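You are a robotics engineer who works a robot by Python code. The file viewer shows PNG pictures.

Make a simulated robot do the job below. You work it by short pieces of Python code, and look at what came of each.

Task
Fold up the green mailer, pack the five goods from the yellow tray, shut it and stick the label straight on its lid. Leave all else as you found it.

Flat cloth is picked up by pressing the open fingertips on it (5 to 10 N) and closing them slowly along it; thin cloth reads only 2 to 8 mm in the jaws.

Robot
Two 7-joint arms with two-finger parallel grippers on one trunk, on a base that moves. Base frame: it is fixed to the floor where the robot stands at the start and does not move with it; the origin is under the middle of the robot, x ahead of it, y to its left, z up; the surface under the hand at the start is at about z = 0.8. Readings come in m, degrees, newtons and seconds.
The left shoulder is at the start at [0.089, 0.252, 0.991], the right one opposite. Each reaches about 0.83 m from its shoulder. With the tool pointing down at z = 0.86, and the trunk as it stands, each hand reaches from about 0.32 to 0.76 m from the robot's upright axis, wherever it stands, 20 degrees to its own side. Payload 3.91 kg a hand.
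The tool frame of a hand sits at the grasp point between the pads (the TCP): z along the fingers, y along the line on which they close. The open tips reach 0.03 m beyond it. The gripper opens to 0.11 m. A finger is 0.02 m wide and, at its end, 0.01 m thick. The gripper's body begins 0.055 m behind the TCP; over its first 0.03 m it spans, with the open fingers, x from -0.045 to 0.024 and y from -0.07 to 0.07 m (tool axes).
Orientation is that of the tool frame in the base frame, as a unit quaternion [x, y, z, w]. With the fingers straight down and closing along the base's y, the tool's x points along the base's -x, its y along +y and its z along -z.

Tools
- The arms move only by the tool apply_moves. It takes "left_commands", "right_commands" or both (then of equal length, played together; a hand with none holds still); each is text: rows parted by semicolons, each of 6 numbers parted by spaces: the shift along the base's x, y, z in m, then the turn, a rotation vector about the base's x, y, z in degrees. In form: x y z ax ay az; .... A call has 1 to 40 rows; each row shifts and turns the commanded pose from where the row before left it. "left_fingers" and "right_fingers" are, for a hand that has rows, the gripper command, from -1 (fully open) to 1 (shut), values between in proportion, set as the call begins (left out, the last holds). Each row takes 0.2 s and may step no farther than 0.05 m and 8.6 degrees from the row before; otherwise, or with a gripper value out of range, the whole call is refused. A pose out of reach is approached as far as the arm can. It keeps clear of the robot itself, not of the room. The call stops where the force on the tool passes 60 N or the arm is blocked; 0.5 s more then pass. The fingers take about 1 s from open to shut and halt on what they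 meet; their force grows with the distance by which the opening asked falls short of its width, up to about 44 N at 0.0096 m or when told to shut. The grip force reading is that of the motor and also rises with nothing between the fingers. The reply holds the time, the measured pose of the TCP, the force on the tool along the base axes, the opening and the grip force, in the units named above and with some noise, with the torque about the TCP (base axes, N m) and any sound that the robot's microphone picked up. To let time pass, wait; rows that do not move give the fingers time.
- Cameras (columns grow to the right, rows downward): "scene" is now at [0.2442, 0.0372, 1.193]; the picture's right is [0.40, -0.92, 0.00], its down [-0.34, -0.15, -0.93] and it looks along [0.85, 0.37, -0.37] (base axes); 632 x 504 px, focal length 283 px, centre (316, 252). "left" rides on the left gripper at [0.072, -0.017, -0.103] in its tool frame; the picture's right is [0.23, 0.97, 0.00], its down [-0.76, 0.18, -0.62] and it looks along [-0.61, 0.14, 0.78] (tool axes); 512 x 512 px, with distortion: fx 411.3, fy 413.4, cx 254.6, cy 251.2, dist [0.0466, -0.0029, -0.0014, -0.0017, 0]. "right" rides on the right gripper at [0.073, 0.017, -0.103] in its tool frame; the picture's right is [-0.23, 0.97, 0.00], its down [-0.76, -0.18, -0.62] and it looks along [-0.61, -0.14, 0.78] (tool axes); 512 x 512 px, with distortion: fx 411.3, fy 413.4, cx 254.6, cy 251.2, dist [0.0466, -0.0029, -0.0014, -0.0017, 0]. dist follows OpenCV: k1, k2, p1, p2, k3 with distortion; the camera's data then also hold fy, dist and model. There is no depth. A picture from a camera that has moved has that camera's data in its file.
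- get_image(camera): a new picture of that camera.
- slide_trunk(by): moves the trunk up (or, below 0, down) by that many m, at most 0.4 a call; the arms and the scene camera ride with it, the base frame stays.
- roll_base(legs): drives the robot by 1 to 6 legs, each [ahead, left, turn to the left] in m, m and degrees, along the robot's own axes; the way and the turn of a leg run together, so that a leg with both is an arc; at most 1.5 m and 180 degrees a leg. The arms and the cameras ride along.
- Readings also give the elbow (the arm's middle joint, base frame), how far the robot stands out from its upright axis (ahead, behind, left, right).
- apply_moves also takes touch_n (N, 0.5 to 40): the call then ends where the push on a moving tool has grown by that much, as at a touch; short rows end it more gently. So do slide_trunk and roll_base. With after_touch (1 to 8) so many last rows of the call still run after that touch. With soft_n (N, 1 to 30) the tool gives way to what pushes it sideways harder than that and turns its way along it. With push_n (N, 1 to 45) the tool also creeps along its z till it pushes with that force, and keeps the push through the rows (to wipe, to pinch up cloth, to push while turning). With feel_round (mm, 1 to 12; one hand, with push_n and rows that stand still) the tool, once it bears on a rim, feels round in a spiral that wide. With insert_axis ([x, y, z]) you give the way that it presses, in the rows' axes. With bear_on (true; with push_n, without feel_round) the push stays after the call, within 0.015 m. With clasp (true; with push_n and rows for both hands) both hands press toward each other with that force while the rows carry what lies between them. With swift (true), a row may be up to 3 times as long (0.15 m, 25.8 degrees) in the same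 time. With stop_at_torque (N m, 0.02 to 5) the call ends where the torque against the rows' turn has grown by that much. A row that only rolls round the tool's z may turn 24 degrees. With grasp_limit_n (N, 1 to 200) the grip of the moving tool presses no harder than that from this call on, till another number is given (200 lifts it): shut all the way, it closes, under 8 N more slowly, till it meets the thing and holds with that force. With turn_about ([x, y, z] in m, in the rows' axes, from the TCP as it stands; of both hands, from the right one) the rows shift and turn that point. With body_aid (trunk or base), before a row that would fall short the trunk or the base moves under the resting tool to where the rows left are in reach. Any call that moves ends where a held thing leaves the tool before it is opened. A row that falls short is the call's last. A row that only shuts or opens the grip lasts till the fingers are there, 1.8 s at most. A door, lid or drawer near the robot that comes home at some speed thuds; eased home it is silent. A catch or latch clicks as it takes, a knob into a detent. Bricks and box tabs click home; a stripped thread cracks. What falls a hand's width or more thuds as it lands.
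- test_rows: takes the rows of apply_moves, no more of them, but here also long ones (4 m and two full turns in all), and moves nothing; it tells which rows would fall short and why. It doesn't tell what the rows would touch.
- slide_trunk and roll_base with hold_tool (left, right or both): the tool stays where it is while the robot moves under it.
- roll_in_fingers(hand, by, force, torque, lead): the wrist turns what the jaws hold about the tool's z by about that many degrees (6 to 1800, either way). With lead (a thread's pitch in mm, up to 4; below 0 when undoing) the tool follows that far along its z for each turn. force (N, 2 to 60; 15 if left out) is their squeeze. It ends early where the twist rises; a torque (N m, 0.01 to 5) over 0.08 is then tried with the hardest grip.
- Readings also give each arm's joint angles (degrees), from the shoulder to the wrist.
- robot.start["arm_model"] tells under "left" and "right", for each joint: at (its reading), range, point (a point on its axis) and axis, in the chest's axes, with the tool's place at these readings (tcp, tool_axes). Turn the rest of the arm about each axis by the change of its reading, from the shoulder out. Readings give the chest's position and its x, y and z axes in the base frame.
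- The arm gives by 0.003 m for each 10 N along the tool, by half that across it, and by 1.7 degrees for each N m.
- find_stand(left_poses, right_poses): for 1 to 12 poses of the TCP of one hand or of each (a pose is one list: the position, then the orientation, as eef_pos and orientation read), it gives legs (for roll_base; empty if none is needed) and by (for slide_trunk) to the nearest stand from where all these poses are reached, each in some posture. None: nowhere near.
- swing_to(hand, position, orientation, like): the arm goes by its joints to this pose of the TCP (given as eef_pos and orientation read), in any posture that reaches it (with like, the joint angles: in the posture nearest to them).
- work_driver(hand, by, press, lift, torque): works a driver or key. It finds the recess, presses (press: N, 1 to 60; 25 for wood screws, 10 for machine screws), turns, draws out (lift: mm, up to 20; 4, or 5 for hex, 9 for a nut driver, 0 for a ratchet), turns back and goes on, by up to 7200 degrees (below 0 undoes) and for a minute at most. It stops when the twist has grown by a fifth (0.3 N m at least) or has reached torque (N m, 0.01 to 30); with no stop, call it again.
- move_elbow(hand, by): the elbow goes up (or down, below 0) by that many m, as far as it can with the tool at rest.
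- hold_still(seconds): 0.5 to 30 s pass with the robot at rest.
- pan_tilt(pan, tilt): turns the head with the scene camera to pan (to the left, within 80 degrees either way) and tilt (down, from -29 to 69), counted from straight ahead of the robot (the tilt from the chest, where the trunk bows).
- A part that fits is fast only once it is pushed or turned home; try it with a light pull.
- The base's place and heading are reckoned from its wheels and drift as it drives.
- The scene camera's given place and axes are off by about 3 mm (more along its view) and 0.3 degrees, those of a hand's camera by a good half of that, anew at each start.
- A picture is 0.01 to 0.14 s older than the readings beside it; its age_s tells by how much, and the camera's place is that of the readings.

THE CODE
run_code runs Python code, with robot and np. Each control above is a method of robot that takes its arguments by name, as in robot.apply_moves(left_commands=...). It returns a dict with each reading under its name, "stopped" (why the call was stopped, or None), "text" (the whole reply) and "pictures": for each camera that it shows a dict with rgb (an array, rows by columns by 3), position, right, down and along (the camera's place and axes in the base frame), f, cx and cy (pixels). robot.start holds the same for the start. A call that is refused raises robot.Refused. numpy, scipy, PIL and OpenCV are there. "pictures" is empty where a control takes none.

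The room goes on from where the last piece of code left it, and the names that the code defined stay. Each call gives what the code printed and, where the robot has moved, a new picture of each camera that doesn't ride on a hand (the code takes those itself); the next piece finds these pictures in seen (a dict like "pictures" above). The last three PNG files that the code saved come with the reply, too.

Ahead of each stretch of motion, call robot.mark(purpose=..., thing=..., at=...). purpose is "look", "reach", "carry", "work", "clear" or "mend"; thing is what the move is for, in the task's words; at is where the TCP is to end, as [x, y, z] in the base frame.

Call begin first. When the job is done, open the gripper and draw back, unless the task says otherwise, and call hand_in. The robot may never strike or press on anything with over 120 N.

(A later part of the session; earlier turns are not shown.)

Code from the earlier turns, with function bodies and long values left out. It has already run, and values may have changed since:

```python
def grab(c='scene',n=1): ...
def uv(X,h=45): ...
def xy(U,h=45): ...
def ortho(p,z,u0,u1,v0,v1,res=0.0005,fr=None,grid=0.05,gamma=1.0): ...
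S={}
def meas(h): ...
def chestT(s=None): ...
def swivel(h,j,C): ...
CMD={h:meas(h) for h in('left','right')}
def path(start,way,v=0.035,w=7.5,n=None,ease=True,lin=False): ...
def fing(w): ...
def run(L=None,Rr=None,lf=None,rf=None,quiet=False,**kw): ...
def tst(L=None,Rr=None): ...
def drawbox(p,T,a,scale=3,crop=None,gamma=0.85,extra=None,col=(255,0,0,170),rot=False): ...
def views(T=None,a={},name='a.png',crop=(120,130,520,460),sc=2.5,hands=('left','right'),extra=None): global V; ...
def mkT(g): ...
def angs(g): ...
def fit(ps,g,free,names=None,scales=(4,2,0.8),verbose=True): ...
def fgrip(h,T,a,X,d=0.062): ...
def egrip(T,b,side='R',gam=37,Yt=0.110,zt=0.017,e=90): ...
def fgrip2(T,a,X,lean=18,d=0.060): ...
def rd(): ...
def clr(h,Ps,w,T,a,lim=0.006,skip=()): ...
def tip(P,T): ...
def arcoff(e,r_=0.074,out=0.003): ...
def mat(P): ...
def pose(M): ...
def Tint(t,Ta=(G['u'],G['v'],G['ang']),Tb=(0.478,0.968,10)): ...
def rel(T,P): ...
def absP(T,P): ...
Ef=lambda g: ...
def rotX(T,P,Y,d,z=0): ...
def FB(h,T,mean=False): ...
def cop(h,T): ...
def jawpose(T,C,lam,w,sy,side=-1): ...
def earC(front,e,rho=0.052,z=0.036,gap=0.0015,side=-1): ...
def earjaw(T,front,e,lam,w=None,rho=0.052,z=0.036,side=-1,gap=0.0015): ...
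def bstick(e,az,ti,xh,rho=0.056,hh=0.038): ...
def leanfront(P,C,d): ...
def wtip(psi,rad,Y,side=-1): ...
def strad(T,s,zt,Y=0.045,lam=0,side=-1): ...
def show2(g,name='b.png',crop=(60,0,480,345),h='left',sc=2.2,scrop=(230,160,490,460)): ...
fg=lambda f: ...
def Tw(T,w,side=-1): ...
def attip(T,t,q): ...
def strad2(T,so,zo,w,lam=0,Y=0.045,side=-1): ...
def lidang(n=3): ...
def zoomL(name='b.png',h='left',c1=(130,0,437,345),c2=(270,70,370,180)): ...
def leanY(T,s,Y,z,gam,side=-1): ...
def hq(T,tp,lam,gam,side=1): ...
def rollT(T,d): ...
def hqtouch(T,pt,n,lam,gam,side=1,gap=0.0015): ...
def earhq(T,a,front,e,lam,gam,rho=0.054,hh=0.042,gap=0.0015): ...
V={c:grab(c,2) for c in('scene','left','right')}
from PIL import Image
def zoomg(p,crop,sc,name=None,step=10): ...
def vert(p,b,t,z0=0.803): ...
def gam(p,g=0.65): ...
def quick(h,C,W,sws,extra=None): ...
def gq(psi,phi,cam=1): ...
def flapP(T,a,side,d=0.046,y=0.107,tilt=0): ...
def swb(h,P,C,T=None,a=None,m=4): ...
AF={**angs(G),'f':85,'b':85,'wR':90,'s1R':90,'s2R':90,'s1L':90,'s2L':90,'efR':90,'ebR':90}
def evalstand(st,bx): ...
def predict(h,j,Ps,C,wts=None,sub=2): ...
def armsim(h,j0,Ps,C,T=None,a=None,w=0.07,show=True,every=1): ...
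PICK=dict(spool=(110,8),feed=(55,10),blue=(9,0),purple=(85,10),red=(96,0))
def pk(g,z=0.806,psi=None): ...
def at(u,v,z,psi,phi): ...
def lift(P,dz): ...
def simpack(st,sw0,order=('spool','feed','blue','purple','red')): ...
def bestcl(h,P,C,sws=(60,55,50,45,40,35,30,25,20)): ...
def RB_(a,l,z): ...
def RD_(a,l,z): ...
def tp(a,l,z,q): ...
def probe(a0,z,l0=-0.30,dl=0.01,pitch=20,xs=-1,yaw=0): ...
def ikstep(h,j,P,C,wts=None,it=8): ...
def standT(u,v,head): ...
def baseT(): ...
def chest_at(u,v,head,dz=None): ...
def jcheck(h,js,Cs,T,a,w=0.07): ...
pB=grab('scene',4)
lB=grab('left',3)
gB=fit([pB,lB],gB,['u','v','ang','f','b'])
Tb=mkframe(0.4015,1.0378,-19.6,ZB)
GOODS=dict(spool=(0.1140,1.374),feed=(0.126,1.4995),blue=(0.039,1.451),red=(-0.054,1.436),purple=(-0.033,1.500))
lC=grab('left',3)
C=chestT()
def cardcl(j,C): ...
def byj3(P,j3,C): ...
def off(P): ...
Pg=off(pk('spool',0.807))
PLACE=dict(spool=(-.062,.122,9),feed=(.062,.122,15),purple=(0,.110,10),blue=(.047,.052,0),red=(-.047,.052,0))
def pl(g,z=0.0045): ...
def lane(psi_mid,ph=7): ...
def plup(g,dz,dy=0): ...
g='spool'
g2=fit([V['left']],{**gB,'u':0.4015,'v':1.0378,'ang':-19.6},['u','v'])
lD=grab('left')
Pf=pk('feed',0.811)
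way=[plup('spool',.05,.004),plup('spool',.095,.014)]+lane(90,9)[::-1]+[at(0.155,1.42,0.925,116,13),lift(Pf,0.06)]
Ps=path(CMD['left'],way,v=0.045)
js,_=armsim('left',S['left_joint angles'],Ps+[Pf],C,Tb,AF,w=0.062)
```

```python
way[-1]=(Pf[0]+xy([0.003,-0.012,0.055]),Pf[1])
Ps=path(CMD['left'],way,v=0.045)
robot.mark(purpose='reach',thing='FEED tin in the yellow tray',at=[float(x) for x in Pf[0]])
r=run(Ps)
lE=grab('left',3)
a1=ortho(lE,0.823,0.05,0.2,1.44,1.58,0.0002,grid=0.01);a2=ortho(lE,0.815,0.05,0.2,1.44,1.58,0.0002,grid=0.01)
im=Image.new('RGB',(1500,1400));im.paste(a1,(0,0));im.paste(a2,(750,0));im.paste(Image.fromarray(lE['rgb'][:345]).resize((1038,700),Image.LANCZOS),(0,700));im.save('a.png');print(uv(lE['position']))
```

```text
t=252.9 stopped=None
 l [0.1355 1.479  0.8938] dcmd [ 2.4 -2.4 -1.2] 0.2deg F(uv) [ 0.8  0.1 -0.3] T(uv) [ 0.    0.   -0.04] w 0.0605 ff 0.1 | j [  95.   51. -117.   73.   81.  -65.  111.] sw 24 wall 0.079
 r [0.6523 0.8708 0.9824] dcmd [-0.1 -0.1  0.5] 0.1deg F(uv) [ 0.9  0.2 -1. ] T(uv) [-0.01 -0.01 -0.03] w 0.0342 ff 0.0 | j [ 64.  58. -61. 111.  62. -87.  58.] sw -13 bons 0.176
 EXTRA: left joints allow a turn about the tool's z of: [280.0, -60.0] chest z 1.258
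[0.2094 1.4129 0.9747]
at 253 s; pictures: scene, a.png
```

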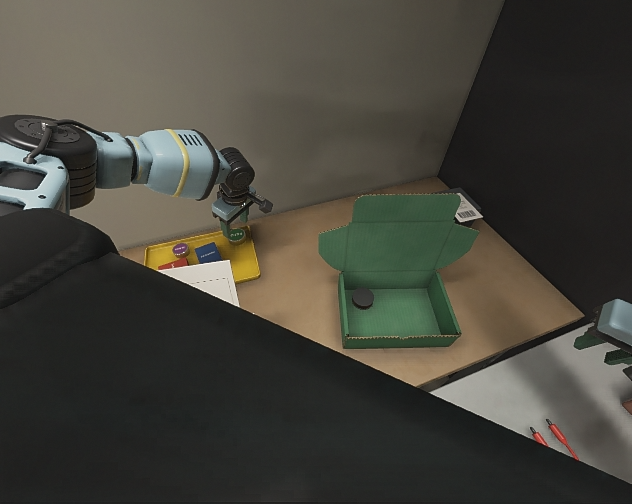

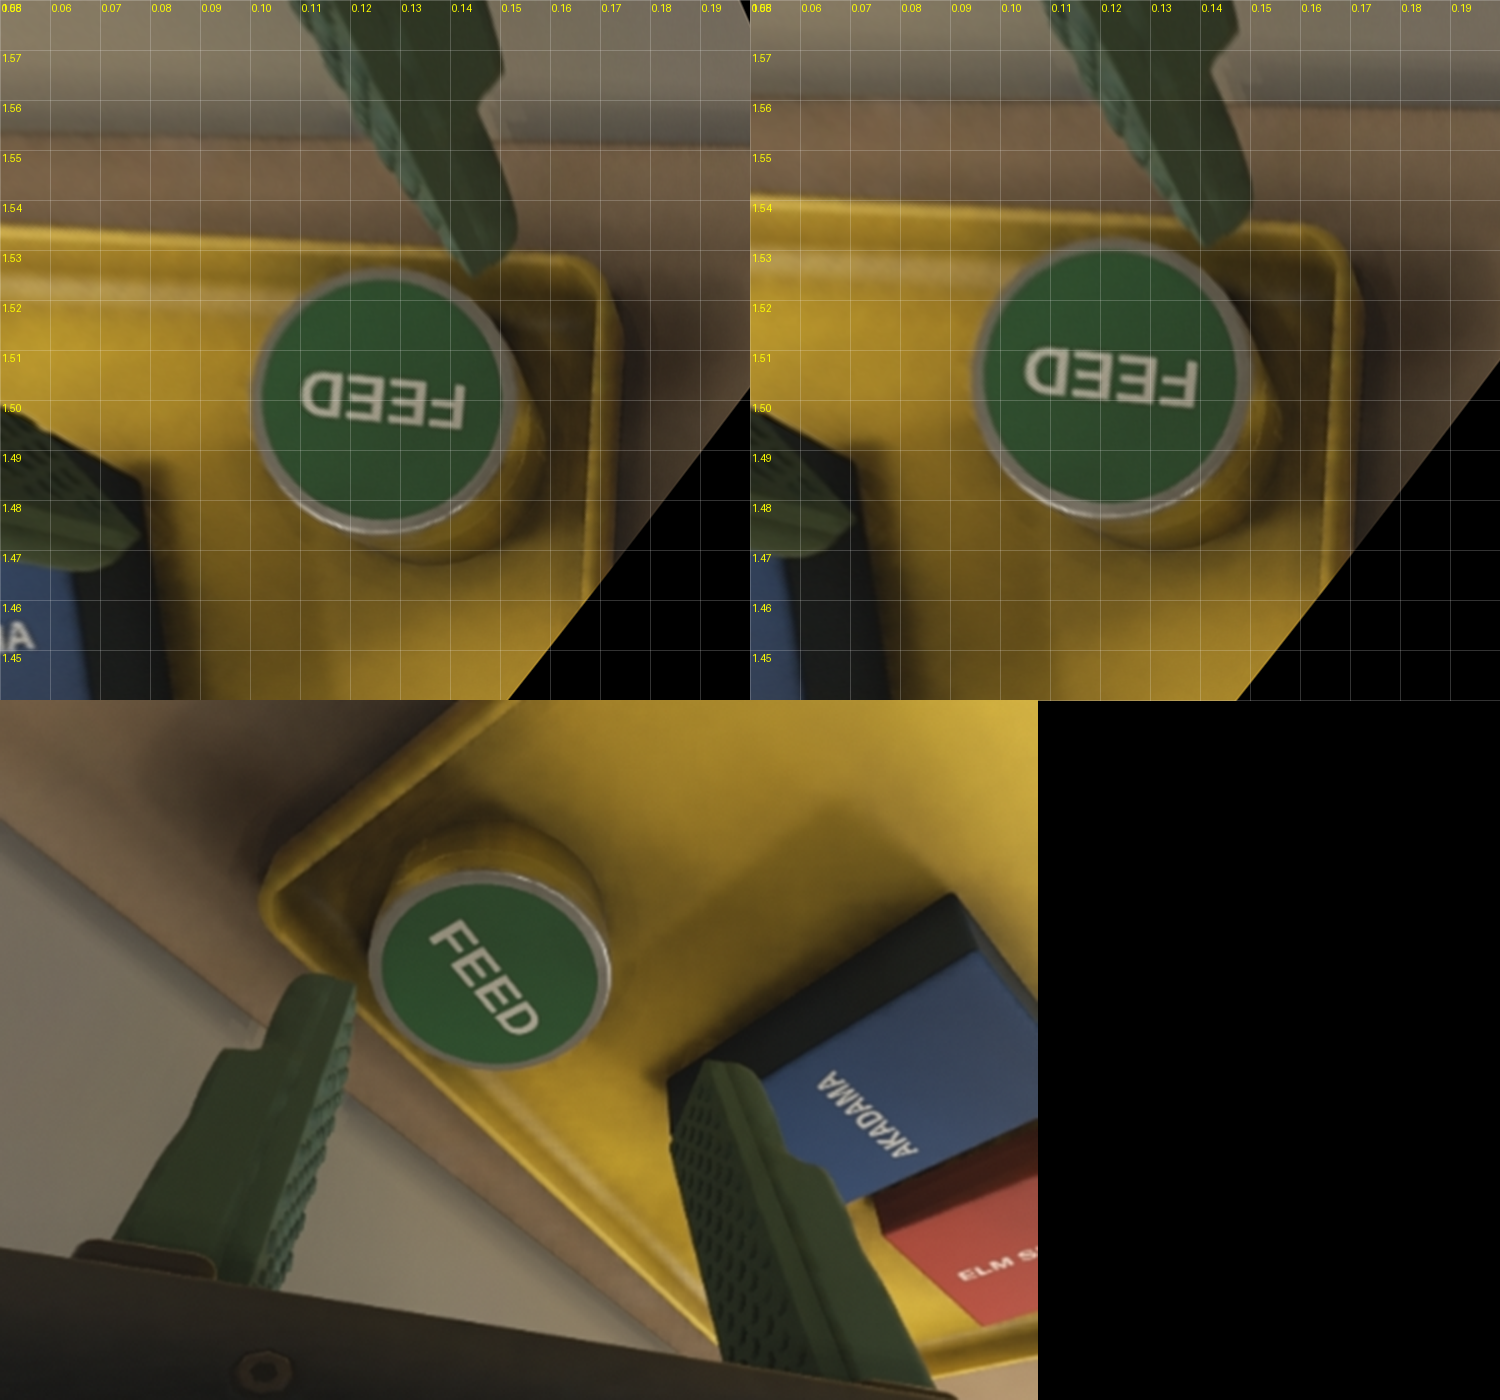

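```python
GOODS.update(feed=(0.1255,1.4992))
Pf=pk('feed',0.8125)
r=run(path(CMD['left'],[lift(Pf,0.016)],n=3));print(uv(S['left_eef_pos']+meas('left')[1].apply([0,0,.03])))
lE2=grab('left',2);Image.fromarray(lE2['rgb'][:345]).resize((1038,700),Image.LANCZOS).save('a.png')
q=meas('left')[1];p_=np.array(S['left_eef_pos']);cor=np.array([p_+q.apply([sx*.01,sy*y,0.03]) for sy in(1,-1) for y,sx in((.0303,1),(.0303,-1),(.0403,-1),(.0403,1))]);print(uv(cor).round(4))
```

```text
t=253.9 stopped=None
 l [0.1309 1.4914 0.855 ] dcmd [ 0.6 -1.7 -2.5] 0.3deg F(uv) [-0.1 -0.  -0.3] T(uv) [-0.01  0.02  0.02] w 0.0605 ff 0.1 | j [  90.   48. -118.   65.   83.  -60.  108.] sw 28 wall 0.068
 r [0.6524 0.8709 0.9822] dcmd [-0.1 -0.1  0.3] 0.1deg F(uv) [ 0.  -0.6  0.4] T(uv) [-0.02  0.02  0.  ] w 0.0342 ff 0.1 | j [ 63.  58. -62. 111.  62. -87.  58.] sw -13 bons 0.176
 EXTRA: left joints allow a turn about the tool's z of: [280.0, -60.0] chest z 1.258
[0.1261 1.4974 0.826 ]
[[0.108  1.4713 0.8235]
 [0.0962 1.4865 0.8287]
 [0.0883 1.4804 0.8287]
 [0.1001 1.4651 0.8235]
 [0.156  1.5083 0.8234]
 [0.1441 1.5236 0.8285]
 [0.152  1.5298 0.8285]
 [0.1639 1.5145 0.8233]]
at 254 s; pictures: scene, a.png
```

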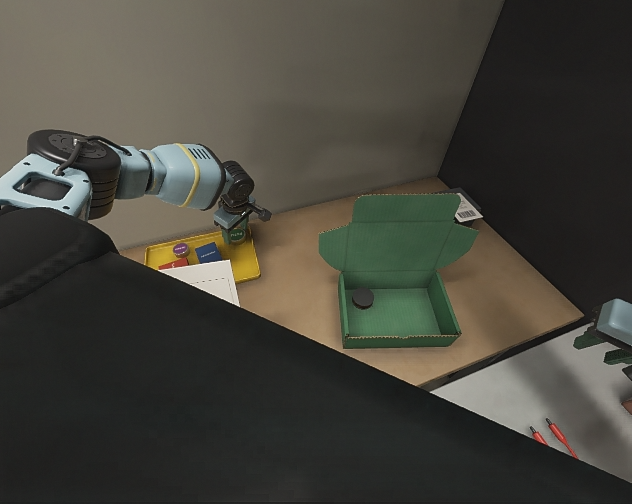

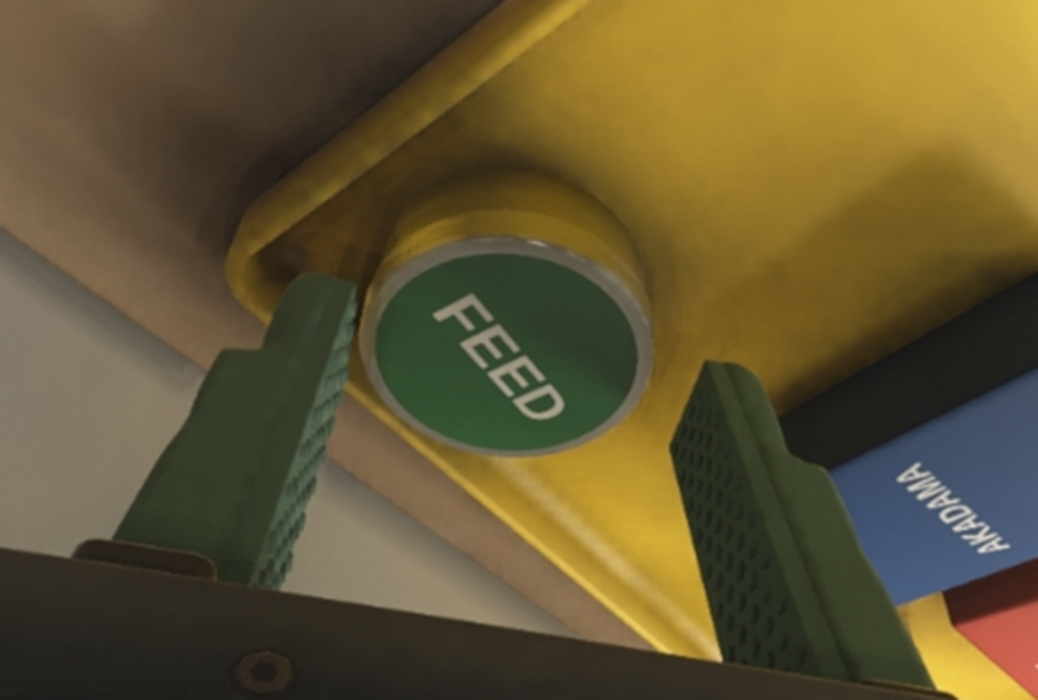

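```python
Pf=(Pf[0]+xy([0.0004,0.0008,0.001]),Pf[1])
r=run(path(CMD['left'],[Pf],n=2),touch_n=5);print(uv(S['left_eef_pos']+meas('left')[1].apply([0,0,.03])))
if not r['stopped']:
    r=run([Pf],lf=1,grasp_limit_n=22)
zt=uv(S['left_eef_pos']+meas('left')[1].apply([0,0,.03]));print(zt)
lE2=grab('left',2);Image.fromarray(lE2['rgb'][:345]).resize((1038,700),Image.LANCZOS).save('a.png')
```

```text
t=254.9 stopped=None
 l [0.1317 1.4945 0.8425] dcmd [1.  0.7 0. ] 0.1deg F(uv) [-0.1  1.1  0.6] T(uv) [-0.01 -0.01  0.03] w 0.0605 ff 0.0 | j [  88.   46. -117.   62.   84.  -59.  107.] sw 28 wall 0.066
 r [0.6524 0.8708 0.9821] dcmd [ 0.  -0.1  0.2] 0.1deg F(uv) [1.1 0.6 0.3] T(uv) [0.01 0.04 0.  ] w 0.0342 ff 0.0 | j [ 63.  58. -62. 111.  62. -87.  58.] sw -13 bons 0.176
 EXTRA: left joints allow a turn about the tool's z of: [280.0, -60.0] chest z 1.258
[0.1269 1.5007 0.8135]
t=255.9 stopped=None
 l [0.1318 1.4938 0.8426] dcmd [ 1.1 -0.   0.1] 0.1deg F(uv) [-0.4  0.6  0.7] T(uv) [-0.01  0.01  0.01] w 0.0523 ff 20.6 | j [  88.   46. -117.   62.   84.  -59.  107.] sw 28 wall 0.065
 r [0.6524 0.8708 0.9821] dcmd [ 0.  -0.1  0.2] 0.1deg F(uv) [-0.2  0.2 -0.9] T(uv) [-0.01 -0.    0.05] w 0.0342 ff 0.1 | j [ 63.  58. -62. 111.  62. -87.  58.] sw -13 bons 0.176
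 EXTRA: left joints allow a turn about the tool's z of: [280.0, -60.0] chest z 1.258
[0.127  1.5    0.8136]
at 256 s; pictures: scene, a.png
```

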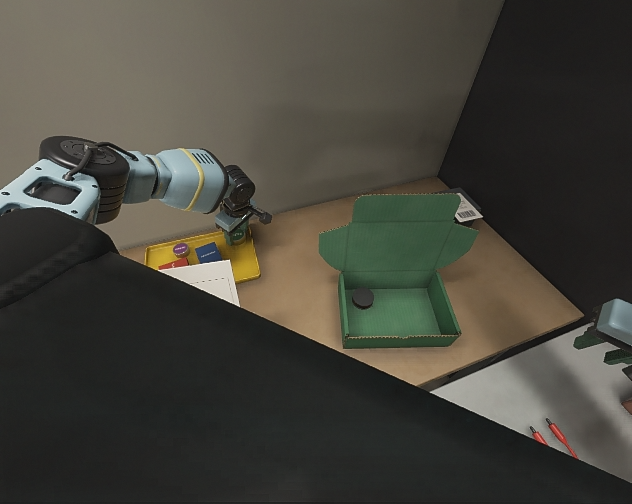

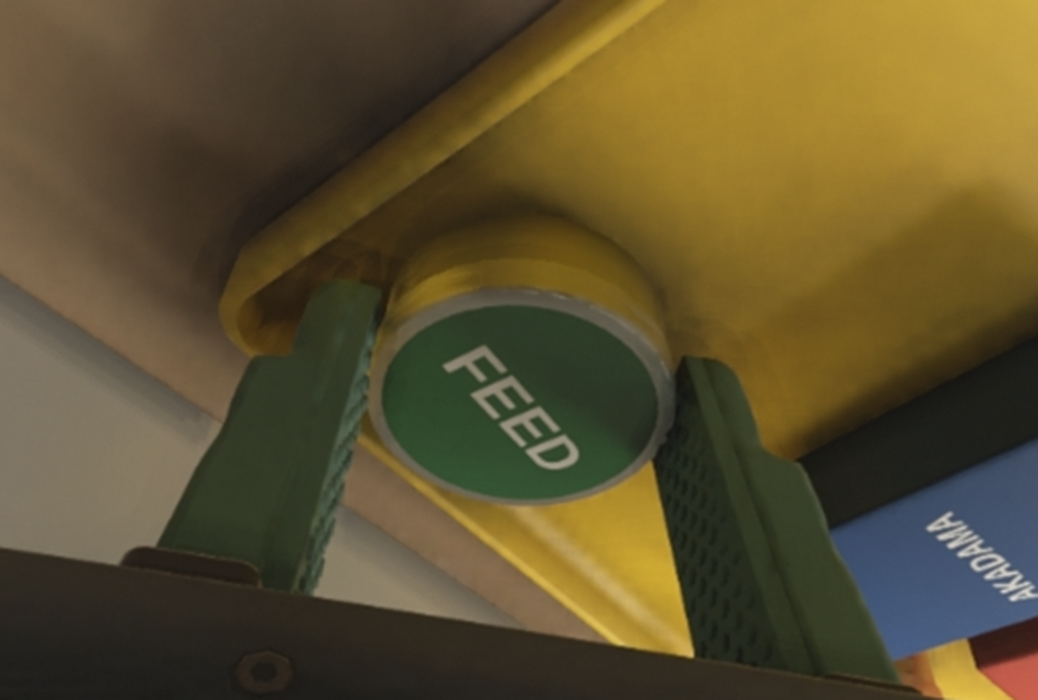

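```python
g='feed'
def place(g,way,zt,w,rel_w):
    Ps=path(CMD['left'],way+[plup(g,.05,.05*np.tan(np.radians(PLACE[g][2]))*.5),plup(g,zt+0.006),pl(g,zt)],v=0.044)
    js,wo=armsim('left',S['left_joint angles'],Ps,chestT(),Tb,AF,w=w);t=tst(Ps);print(t)
    assert t.startswith('every') and wo['Acard'][0]>0.038 and wo['Hcard'][0]>0.035 and wo['Hbox'][0]>0.007 and wo['Abox'][0]>0.02 and wo['Fbox'][0]>0.006
    return Ps
Ps=place(g,[(Pf[0]+xy([0,-.002,.035]),Pf[1]),at(0.155,1.42,0.925,116,14)]+lane(90,13)+[plup(g,.10,.03)],0.0112,0.053,0.06)
robot.mark(purpose='carry',thing='FEED tin into the green mailer',at=[float(x) for x in Ps[-1][0]])
r=run(Ps);print(tip(meas('left'),Tb),FB('left',Tb))
views(Tb,AF,'a.png',crop=(280,150,520,380),sc=3.5,hands=('left',))
```

```text
n 23 end [  83.   -8. -113.   52.   74.  -65.   96.] sw 13 {'Awall': '66@0', 'Hwall': '21@0', 'Hcard': '42@10', 'Abox': '57@22', 'Hbox': '14@22', 'Fbox': '11@22', 'mar': '15@22'}
every row is in reach
t=261.0 stopped=None
 l [0.5033 1.1223 0.8442] dcmd [ 5.1 -2.3  2.4] 0.2deg F(uv) [ 0.1 -0.3 -0.3] T(uv) [ 0.01 -0.01  0.  ] w 0.0523 ff 19.9 | j [  84.   -8. -114.   52.   75.  -65.   96.] sw 13 card 0.088
 r [0.6524 0.8708 0.9821] dcmd [ 0.  -0.1  0.2] 0.0deg F(uv) [ 0.7 -1.1 -1.2] T(uv) [-0.02  0.01  0.02] w 0.0342 ff 0.0 | j [ 63.  58. -62. 111.  62. -87.  58.] sw -13 bons 0.175
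 EXTRA: left joints allow a turn about the tool's z of: [270.0, -80.0] chest z 1.258
[0.0676 0.1216 0.0136] (array([ 0.2, -0.2, -0.3]), array([ 0.02, -0.01,  0.  ]))
at 261 s; pictures: scene, a.png
```

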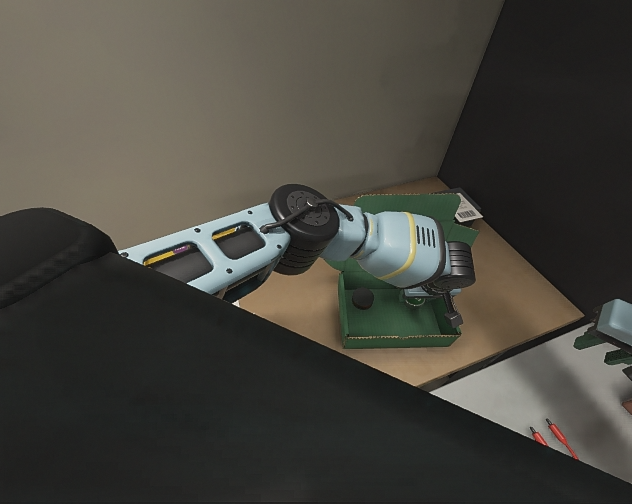

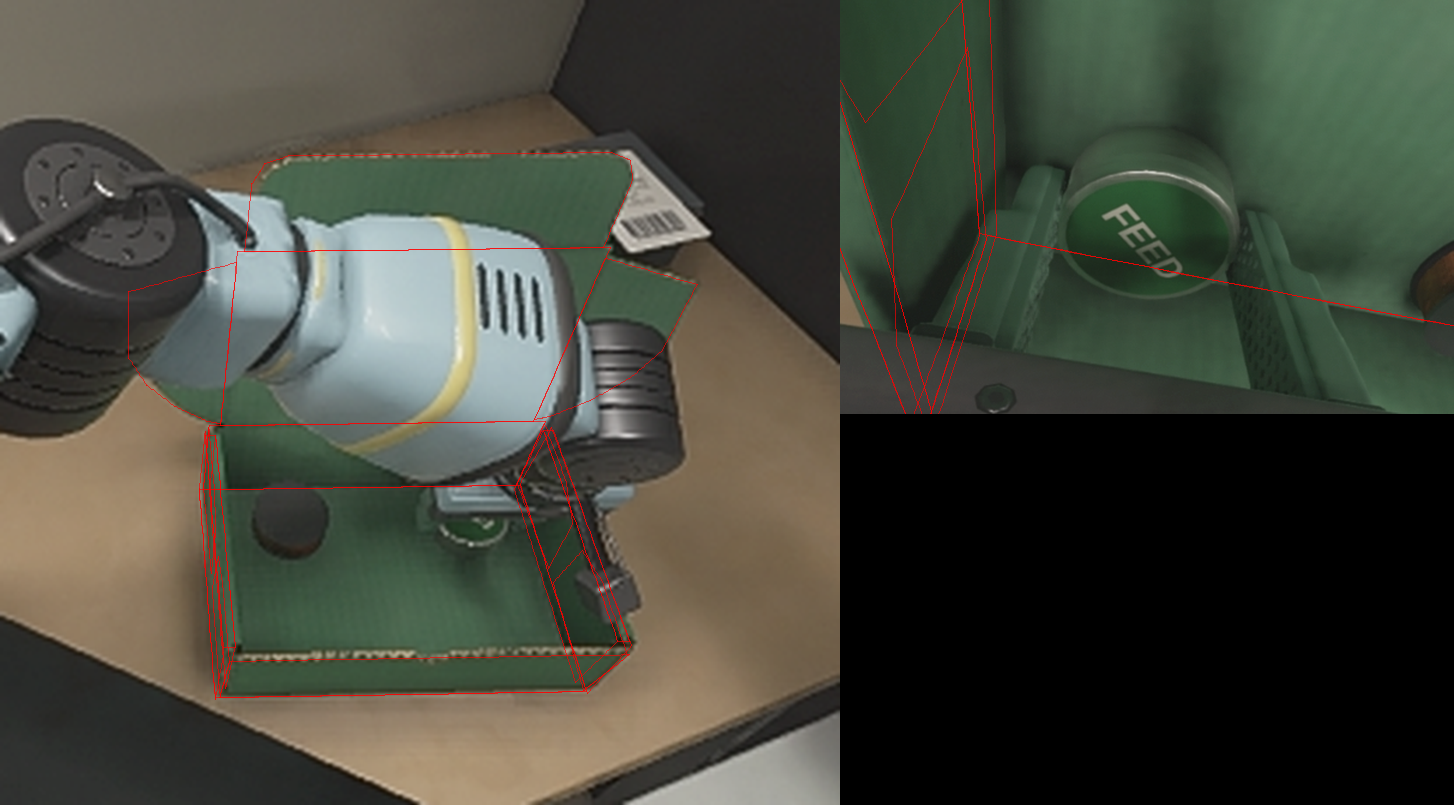

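```python
r=run([hq(Tb,(0.060,0.122,0.0088),0,15)]);print(tip(meas('left'),Tb),FB('left',Tb))
robot.mark(purpose='clear',thing='FEED tin',at=[float(x) for x in plup(g,.09)[0]])
r=run([CMD['left']],lf=fing(0.060),quiet=True)
# next: blue box
a1=ortho(lC,0.823,-0.11,0.11,1.38,1.54,0.0003,grid=0.01);a2=ortho(lB,0.823,-0.11,0.11,1.38,1.54,0.0003,grid=0.01);a3=ortho(grab('scene',3),0.823,-0.11,0.11,1.38,1.54,0.0003,grid=0.01)
im=Image.new('RGB',(a1.width*2,a1.height*2));im.paste(a1,(0,0));im.paste(a2,(a1.width,0));im.paste(ortho(pB,0.823,-0.11,0.11,1.38,1.54,0.0003,grid=0.01),(0,a1.height));im.paste(ortho(lE,0.823,-0.11,0.11,1.38,1.54,0.0003,grid=0.01),(a1.width,a1.height));im.save('a.png')
```

```text
t=261.5 stopped=None
 l [0.5006 1.1226 0.8425] dcmd [ 4.3 -2.7  3.1] 0.2deg F(uv) [ 0.  -0.1 -0.5] T(uv) [-0.03 -0.01  0.03] w 0.0523 ff 20.3 | j [  84.   -8. -114.   52.   74.  -65.   96.] sw 13 card 0.086
 r [0.6524 0.8709 0.9821] dcmd [-0.1 -0.1  0.2] 0.1deg F(uv) [ 0.4 -0.4  0.5] T(uv) [ 0.01  0.06 -0.03] w 0.0342 ff 0.0 | j [ 63.  58. -62. 111.  62. -87.  58.] sw -13 bons 0.176
 EXTRA: left joints allow a turn about the tool's z of: [270.0, -80.0] chest z 1.258
[0.065  0.1209 0.0119] (array([ 0. , -0.1, -0.5]), array([-0.02, -0.02,  0.03]))
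at 262 s; pictures: scene, a.png
```

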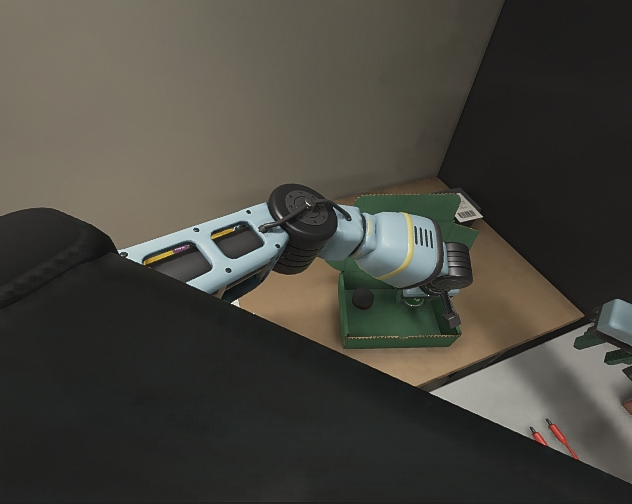

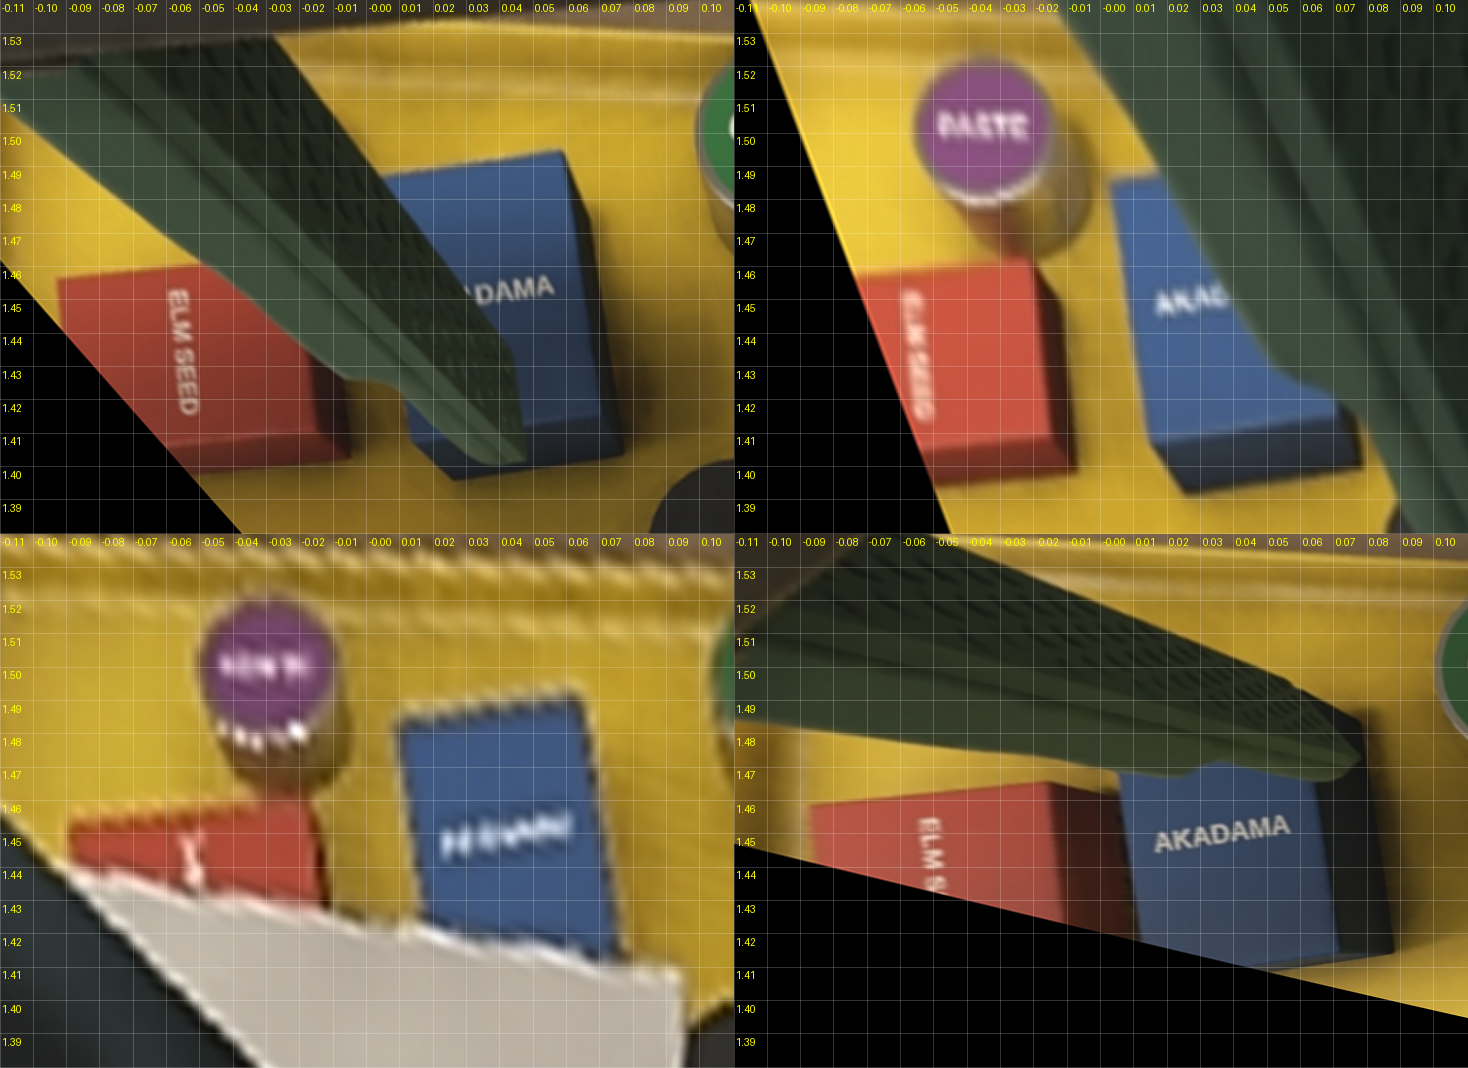

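```python
GOODS.update(blue=(0.037,1.4507),red=(-0.058,1.437),purple=(-0.0337,1.4985))
PICK.update(blue=(8.5,0),red=(95.7,0),purple=(85,10))
def fetch(prev,g,mids,hover=0.065,zt=0.808,w=0.062):
    Pp=pk(g,zt);gm=PLACE[prev][2]
    way=[plup(prev,.055,.05*np.tan(np.radians(gm))*.5),plup(prev,.10,.1*np.tan(np.radians(gm))*.9)]+mids+[lift(Pp,hover)]
    Ps=path(CMD['left'],way,v=0.045)
    js,wo=armsim('left',S['left_joint angles'],Ps+[lift(Pp,hover/2),Pp],chestT(),Tb,AF,w=w);t=tst(Ps+[Pp]);print(t)
    assert t.startswith('every') and wo['Acard'][0]>0.038 and wo['Hcard'][0]>0.035 and wo['Abox'][0]>0.02 and wo['Hwall'][0]>0.02
    return Ps,Pp
Ps,Pb=fetch('feed','blue',[at(0.295,1.135,0.945,70,8),at(0.238,1.22,0.965,66,6),at(0.20,1.33,0.955,50,4),at(0.11,1.425,0.925,22,1)])
robot.mark(purpose='reach',thing='blue AKADAMA box in the yellow tray',at=[float(x) for x in Pb[0]])
r=run(Ps)
lF=grab('left',3)
a1=ortho(lF,0.8235,-0.06,0.11,1.38,1.54,0.00023,grid=0.01)
im=Image.new('RGB',(a1.width+900,700));im.paste(a1,(0,0));im.paste(Image.fromarray(lF['rgb'][:345]).resize((900,606),Image.LANCZOS),(a1.width,0));im.save('a.png')
```

```text
n 24 end [  90.   65. -120.   77.   96.  -52.  -25.] sw 30 {'Awall': '69@22', 'Hwall': '56@21', 'Hcard': '48@13', 'Abox': '57@0', 'Hbox': '27@0', 'Fbox': '8@0', 'mar': '17@0'}
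every row is in reach
t=267.1 stopped=None
 l [0.0364 1.4513 0.9046] dcmd [-0.6  0.6  1.6] 0.2deg F(uv) [-0.9  0.4  0.3] T(uv) [ 0.03  0.   -0.02] w 0.0600 ff 0.0 | j [  97.   71. -117.   85.   92.  -62.  -22.] sw 22 wall 0.071
 r [0.6524 0.8708 0.9822] dcmd [ 0.  -0.1  0.3] 0.1deg F(uv) [ 1.2 -0.6  0.4] T(uv) [ 0.   -0.06 -0.01] w 0.0342 ff 0.2 | j [ 63.  58. -61. 111.  62. -87.  58.] sw -13 bons 0.176
 EXTRA: left joints allow a turn about the tool's z of: [150.0, -190.0] chest z 1.258
at 267 s; pictures: scene, a.png
```

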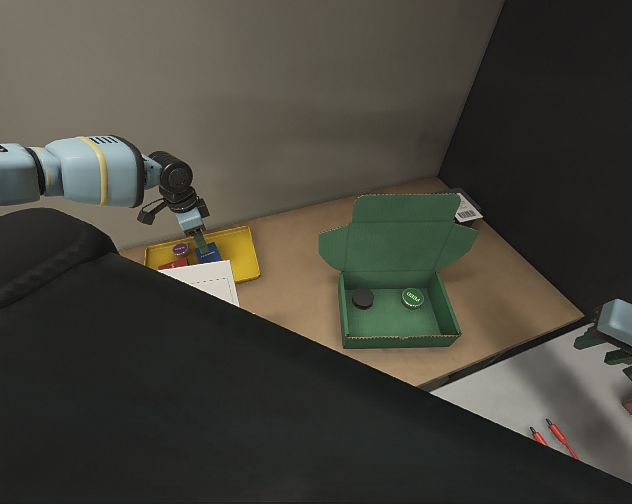

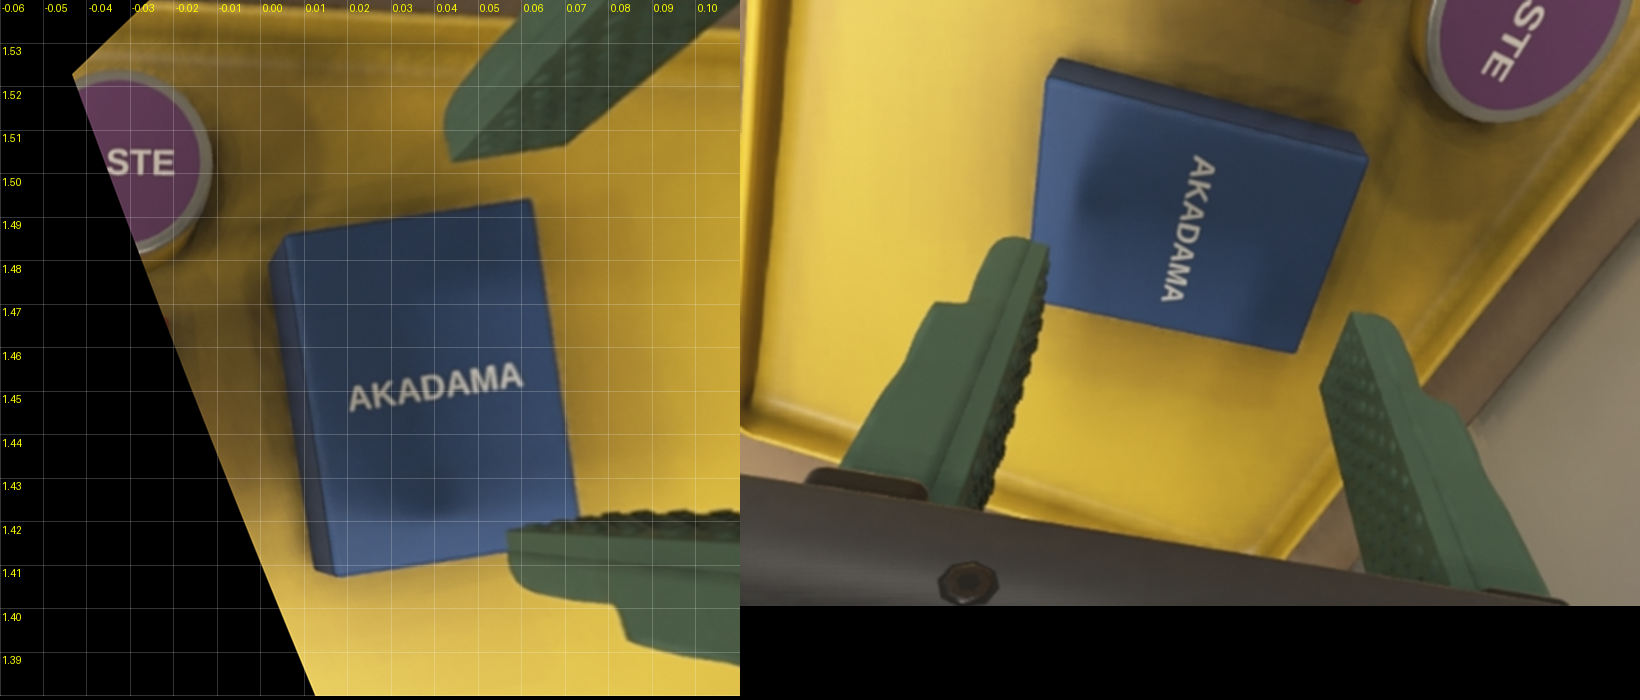

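```python
GOODS.update(blue=(0.038,1.4508));Pb=pk('blue',0.809)
r=run([lift(Pb,z) for z in(.057,.046,.032,.017,.006,0)],lf=fing(0.094))
if np.abs(S['left_contact_force']).max()<4: r=run([Pb],lf=1,grasp_limit_n=16)
zt=uv(S['left_eef_pos']+meas('left')[1].apply([0,0,.03]));print(zt)
lE2=grab('left',2);Image.fromarray(lE2['rgb'][:345]).resize((1038,700),Image.LANCZOS).save('a.png')
g='blue';PLACE.update(blue=(.044,.052,0))
Ps=place(g,[lift(Pb,.04),at(0.11,1.425,0.915,22,0),at(0.20,1.33,0.955,50,0),at(0.238,1.22,0.965,66,0),at(0.30,1.12,0.945,70,0),plup(g,.10,0)],zt[2]-0.8035+0.0005,0.079,0.086)
```

```text
t=268.8 stopped=None
 l [0.0407 1.4499 0.8379] dcmd [ 2.7 -0.9 -1.1] 0.2deg F(uv) [ 0.3 -0.3  0.3] T(uv) [0.03 0.01 0.01] w 0.0944 ff 0.1 | j [  90.   65. -120.   77.   95.  -52.  -24.] sw 30 wall 0.070
 r [0.6525 0.8707 0.9821] dcmd [ 0.1 -0.2  0.2] 0.1deg F(uv) [0.8 0.6 0.8] T(uv) [0.01 0.01 0.  ] w 0.0342 ff 0.0 | j [ 64.  58. -61. 111.  62. -88.  58.] sw -13 bons 0.174
 EXTRA: left joints allow a turn about the tool's z of: [140.0, -200.0] chest z 1.257
t=270.3 stopped=None
 l [0.0407 1.4497 0.8378] dcmd [ 2.7 -1.1 -1.2] 0.2deg F(uv) [-0.3  0.4  0.1] T(uv) [ 0.    0.   -0.02] w 0.0795 ff 13.8 | j [  90.   65. -120.   77.   95.  -52.  -24.] sw 30 wall 0.071
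 r [0.6524 0.8707 0.9821] dcmd [-0.1 -0.2  0.2] 0.0deg F(uv) [0.3 0.4 0.2] T(uv) [-0.01 -0.03 -0.03] w 0.0342 ff 0.0 | j [ 64.  58. -61. 111.  62. -88.  58.] sw -13 bons 0.174
 EXTRA: left joints allow a turn about the tool's z of: [140.0, -200.0] chest z 1.257
[0.0407 1.4498 0.8078]
  n 23 end [  85.   -3. -113.   63.   87.  -64.   96.] sw 12 {'Awall': '69@0', 'Hwall': '56@0', 'Hcard': '59@7', 'Abox': '58@20', 'Hbox': '19@22', 'Fbox': '16@22', 'mar': '20@22'}
every row is in reach
at 270 s; pictures: scene, a.png
```

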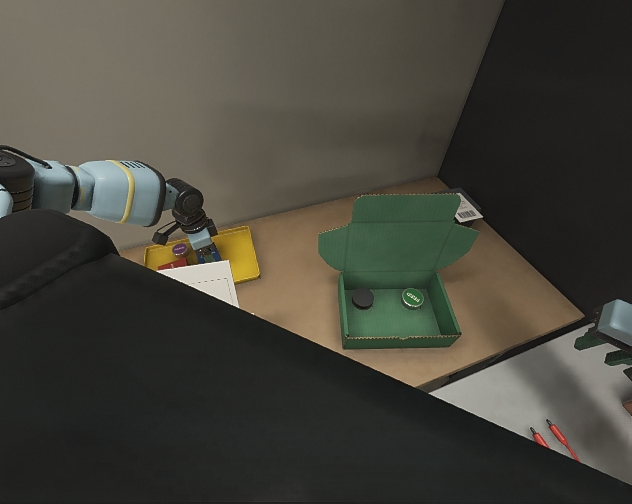

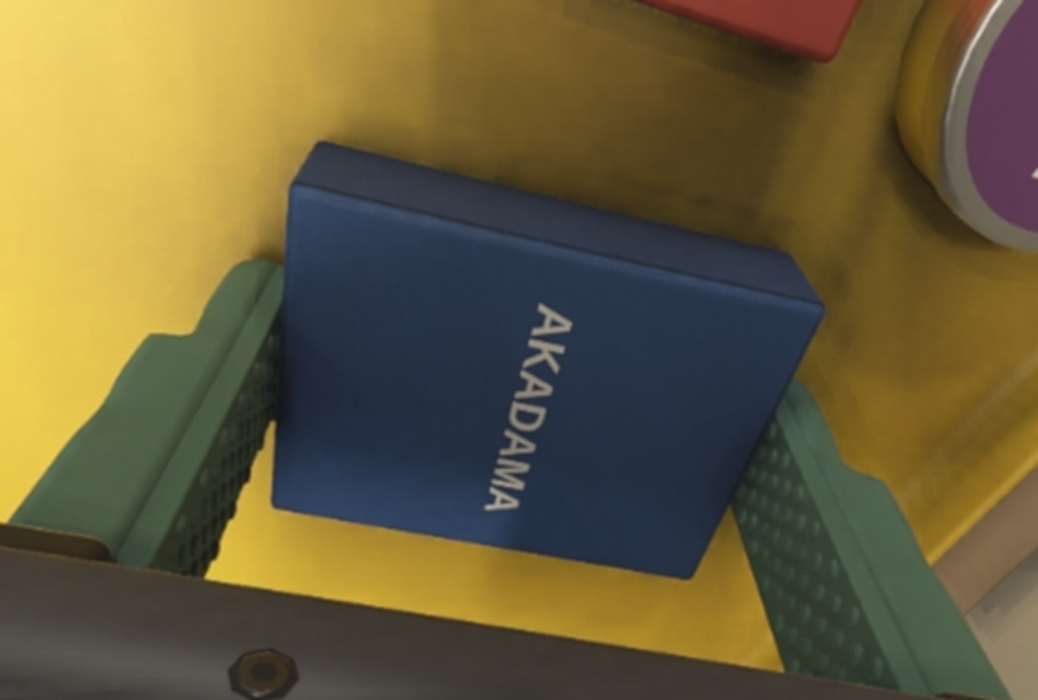

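```python
PLACE.update(blue=(.044,.056,0))
Ps=place(g,[lift(Pb,.04),at(0.11,1.425,0.915,22,0),at(0.20,1.33,0.955,50,0),at(0.238,1.22,0.965,66,0),at(0.30,1.12,0.945,70,0),plup(g,.10,0)],0.0045,0.079,0.086)
robot.mark(purpose='carry',thing='blue AKADAMA box into the green mailer',at=[float(x) for x in Ps[-1][0]])
r=run(Ps);print(tip(meas('left'),Tb),FB('left',Tb))
if tip(meas('left'),Tb)[2]<0.0085 and np.abs(S['left_contact_force']).max()<10:
    robot.mark(purpose='clear',thing='blue AKADAMA box',at=[float(x) for x in plup(g,.09)[0]])
    r=run([CMD['left']],lf=fing(0.087),quiet=True);print('opened',S['left_gripper_width'])
views(Tb,AF,'a.png',crop=(280,150,520,380),sc=3.5,hands=('left',))
```

```text
n 23 end [  85.   -3. -113.   62.   87.  -64.   95.] sw 12 {'Awall': '69@0', 'Hwall': '56@0', 'Hcard': '58@7', 'Abox': '55@20', 'Hbox': '18@22', 'Fbox': '16@22', 'mar': '20@22'}
every row is in reach
t=275.3 stopped=None
 l [0.4654 1.0744 0.8378] dcmd [ 3.7 -1.4  1.7] 0.2deg F(uv) [-0.5 -0.6  1.6] T(uv) [-0.01  0.16  0.01] w 0.0795 ff 13.4 | j [  84.   -4. -113.   60.   88.  -64.   93.] sw 12 card 0.072
 r [0.6517 0.8714 0.9805] dcmd [-0.7  0.4 -1.4] 0.1deg F(uv) [-0.4 -0.8 -0.4] T(uv) [-0.03 -0.01  0.03] w 0.0342 ff 0.1 | j [ 63.  58. -62. 111.  62. -87.  58.] sw -13 bons 0.176
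 EXTRA: left joints allow a turn about the tool's z of: [260.0, -80.0] chest z 1.258
[0.0479 0.0558 0.0062] (array([-0.3, -0.8,  1.6]), array([-0.06,  0.15,  0.01]))
opened 0.0864
at 276 s; pictures: scene, a.png
```

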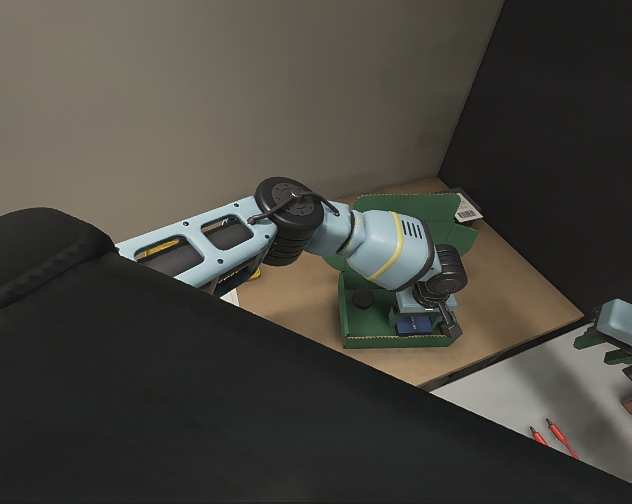

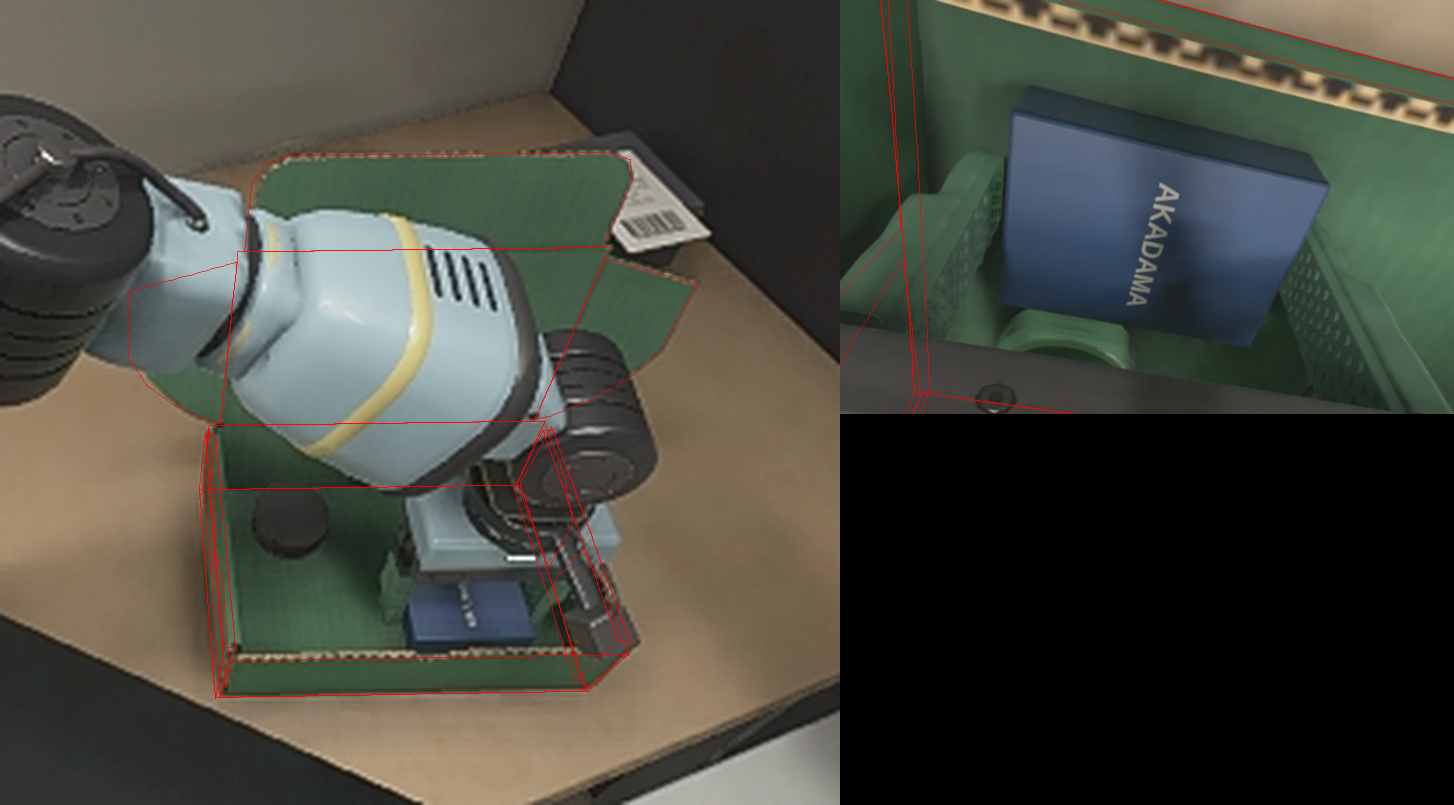

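```python
GOODS.update(purple=(-0.033,1.4995));PICK.update(purple=(88,9))
Ps,Pp=fetch('blue','purple',[at(0.30,1.12,0.945,70,2),at(0.24,1.22,0.965,70,5),at(0.19,1.345,0.955,78,7),at(0.06,1.46,0.925,86,9)],w=0.087)
robot.mark(purpose='reach',thing='purple PASTE tin in the yellow tray',at=[float(x) for x in Pp[0]])
r=run(Ps)
lG=grab('left',3)
a1=ortho(lG,0.825,-0.12,0.05,1.39,1.55,0.00023,grid=0.01)
im=Image.new('RGB',(a1.width+900,700));im.paste(a1,(0,0));im.paste(Image.fromarray(lG['rgb'][:345]).resize((900,606),Image.LANCZOS),(a1.width,0));im.save('a.png');print(uv(lG['position']))
```

```text
n 25 end [  93.   71. -127.   75.   92.  -43.   51.] sw 36 {'Awall': '55@23', 'Hwall': '42@22', 'Hcard': '58@10', 'Htray': '68@24', 'Abox': '56@0', 'Hbox': '36@0', 'Fbox': '12@0', 'mar': '20@24'}
every row is in reach
t=280.8 stopped=None
 l [-0.0334  1.4938  0.9048] dcmd [-0.2 -1.   2.2] 0.2deg F(uv) [ 0.4  0.1 -0.3] T(uv) [ 0.    0.   -0.02] w 0.0864 ff 0.0 | j [ 101.   78. -123.   83.   87.  -54.   52.] sw 25 wall 0.056
 r [0.6521 0.87   0.98  ] dcmd [-0.4 -0.9 -1.9] 0.1deg F(uv) [ 0.4  0.2 -0.4] T(uv) [-0.01 -0.02 -0.01] w 0.0342 ff 0.0 | j [ 63.  58. -62. 111.  62. -87.  58.] sw -13 bons 0.175
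 EXTRA: left joints allow a turn about the tool's z of: [220.0, -120.0] chest z 1.258
[-0.0186  1.4051  0.995 ]
at 281 s; pictures: scene, a.png
```

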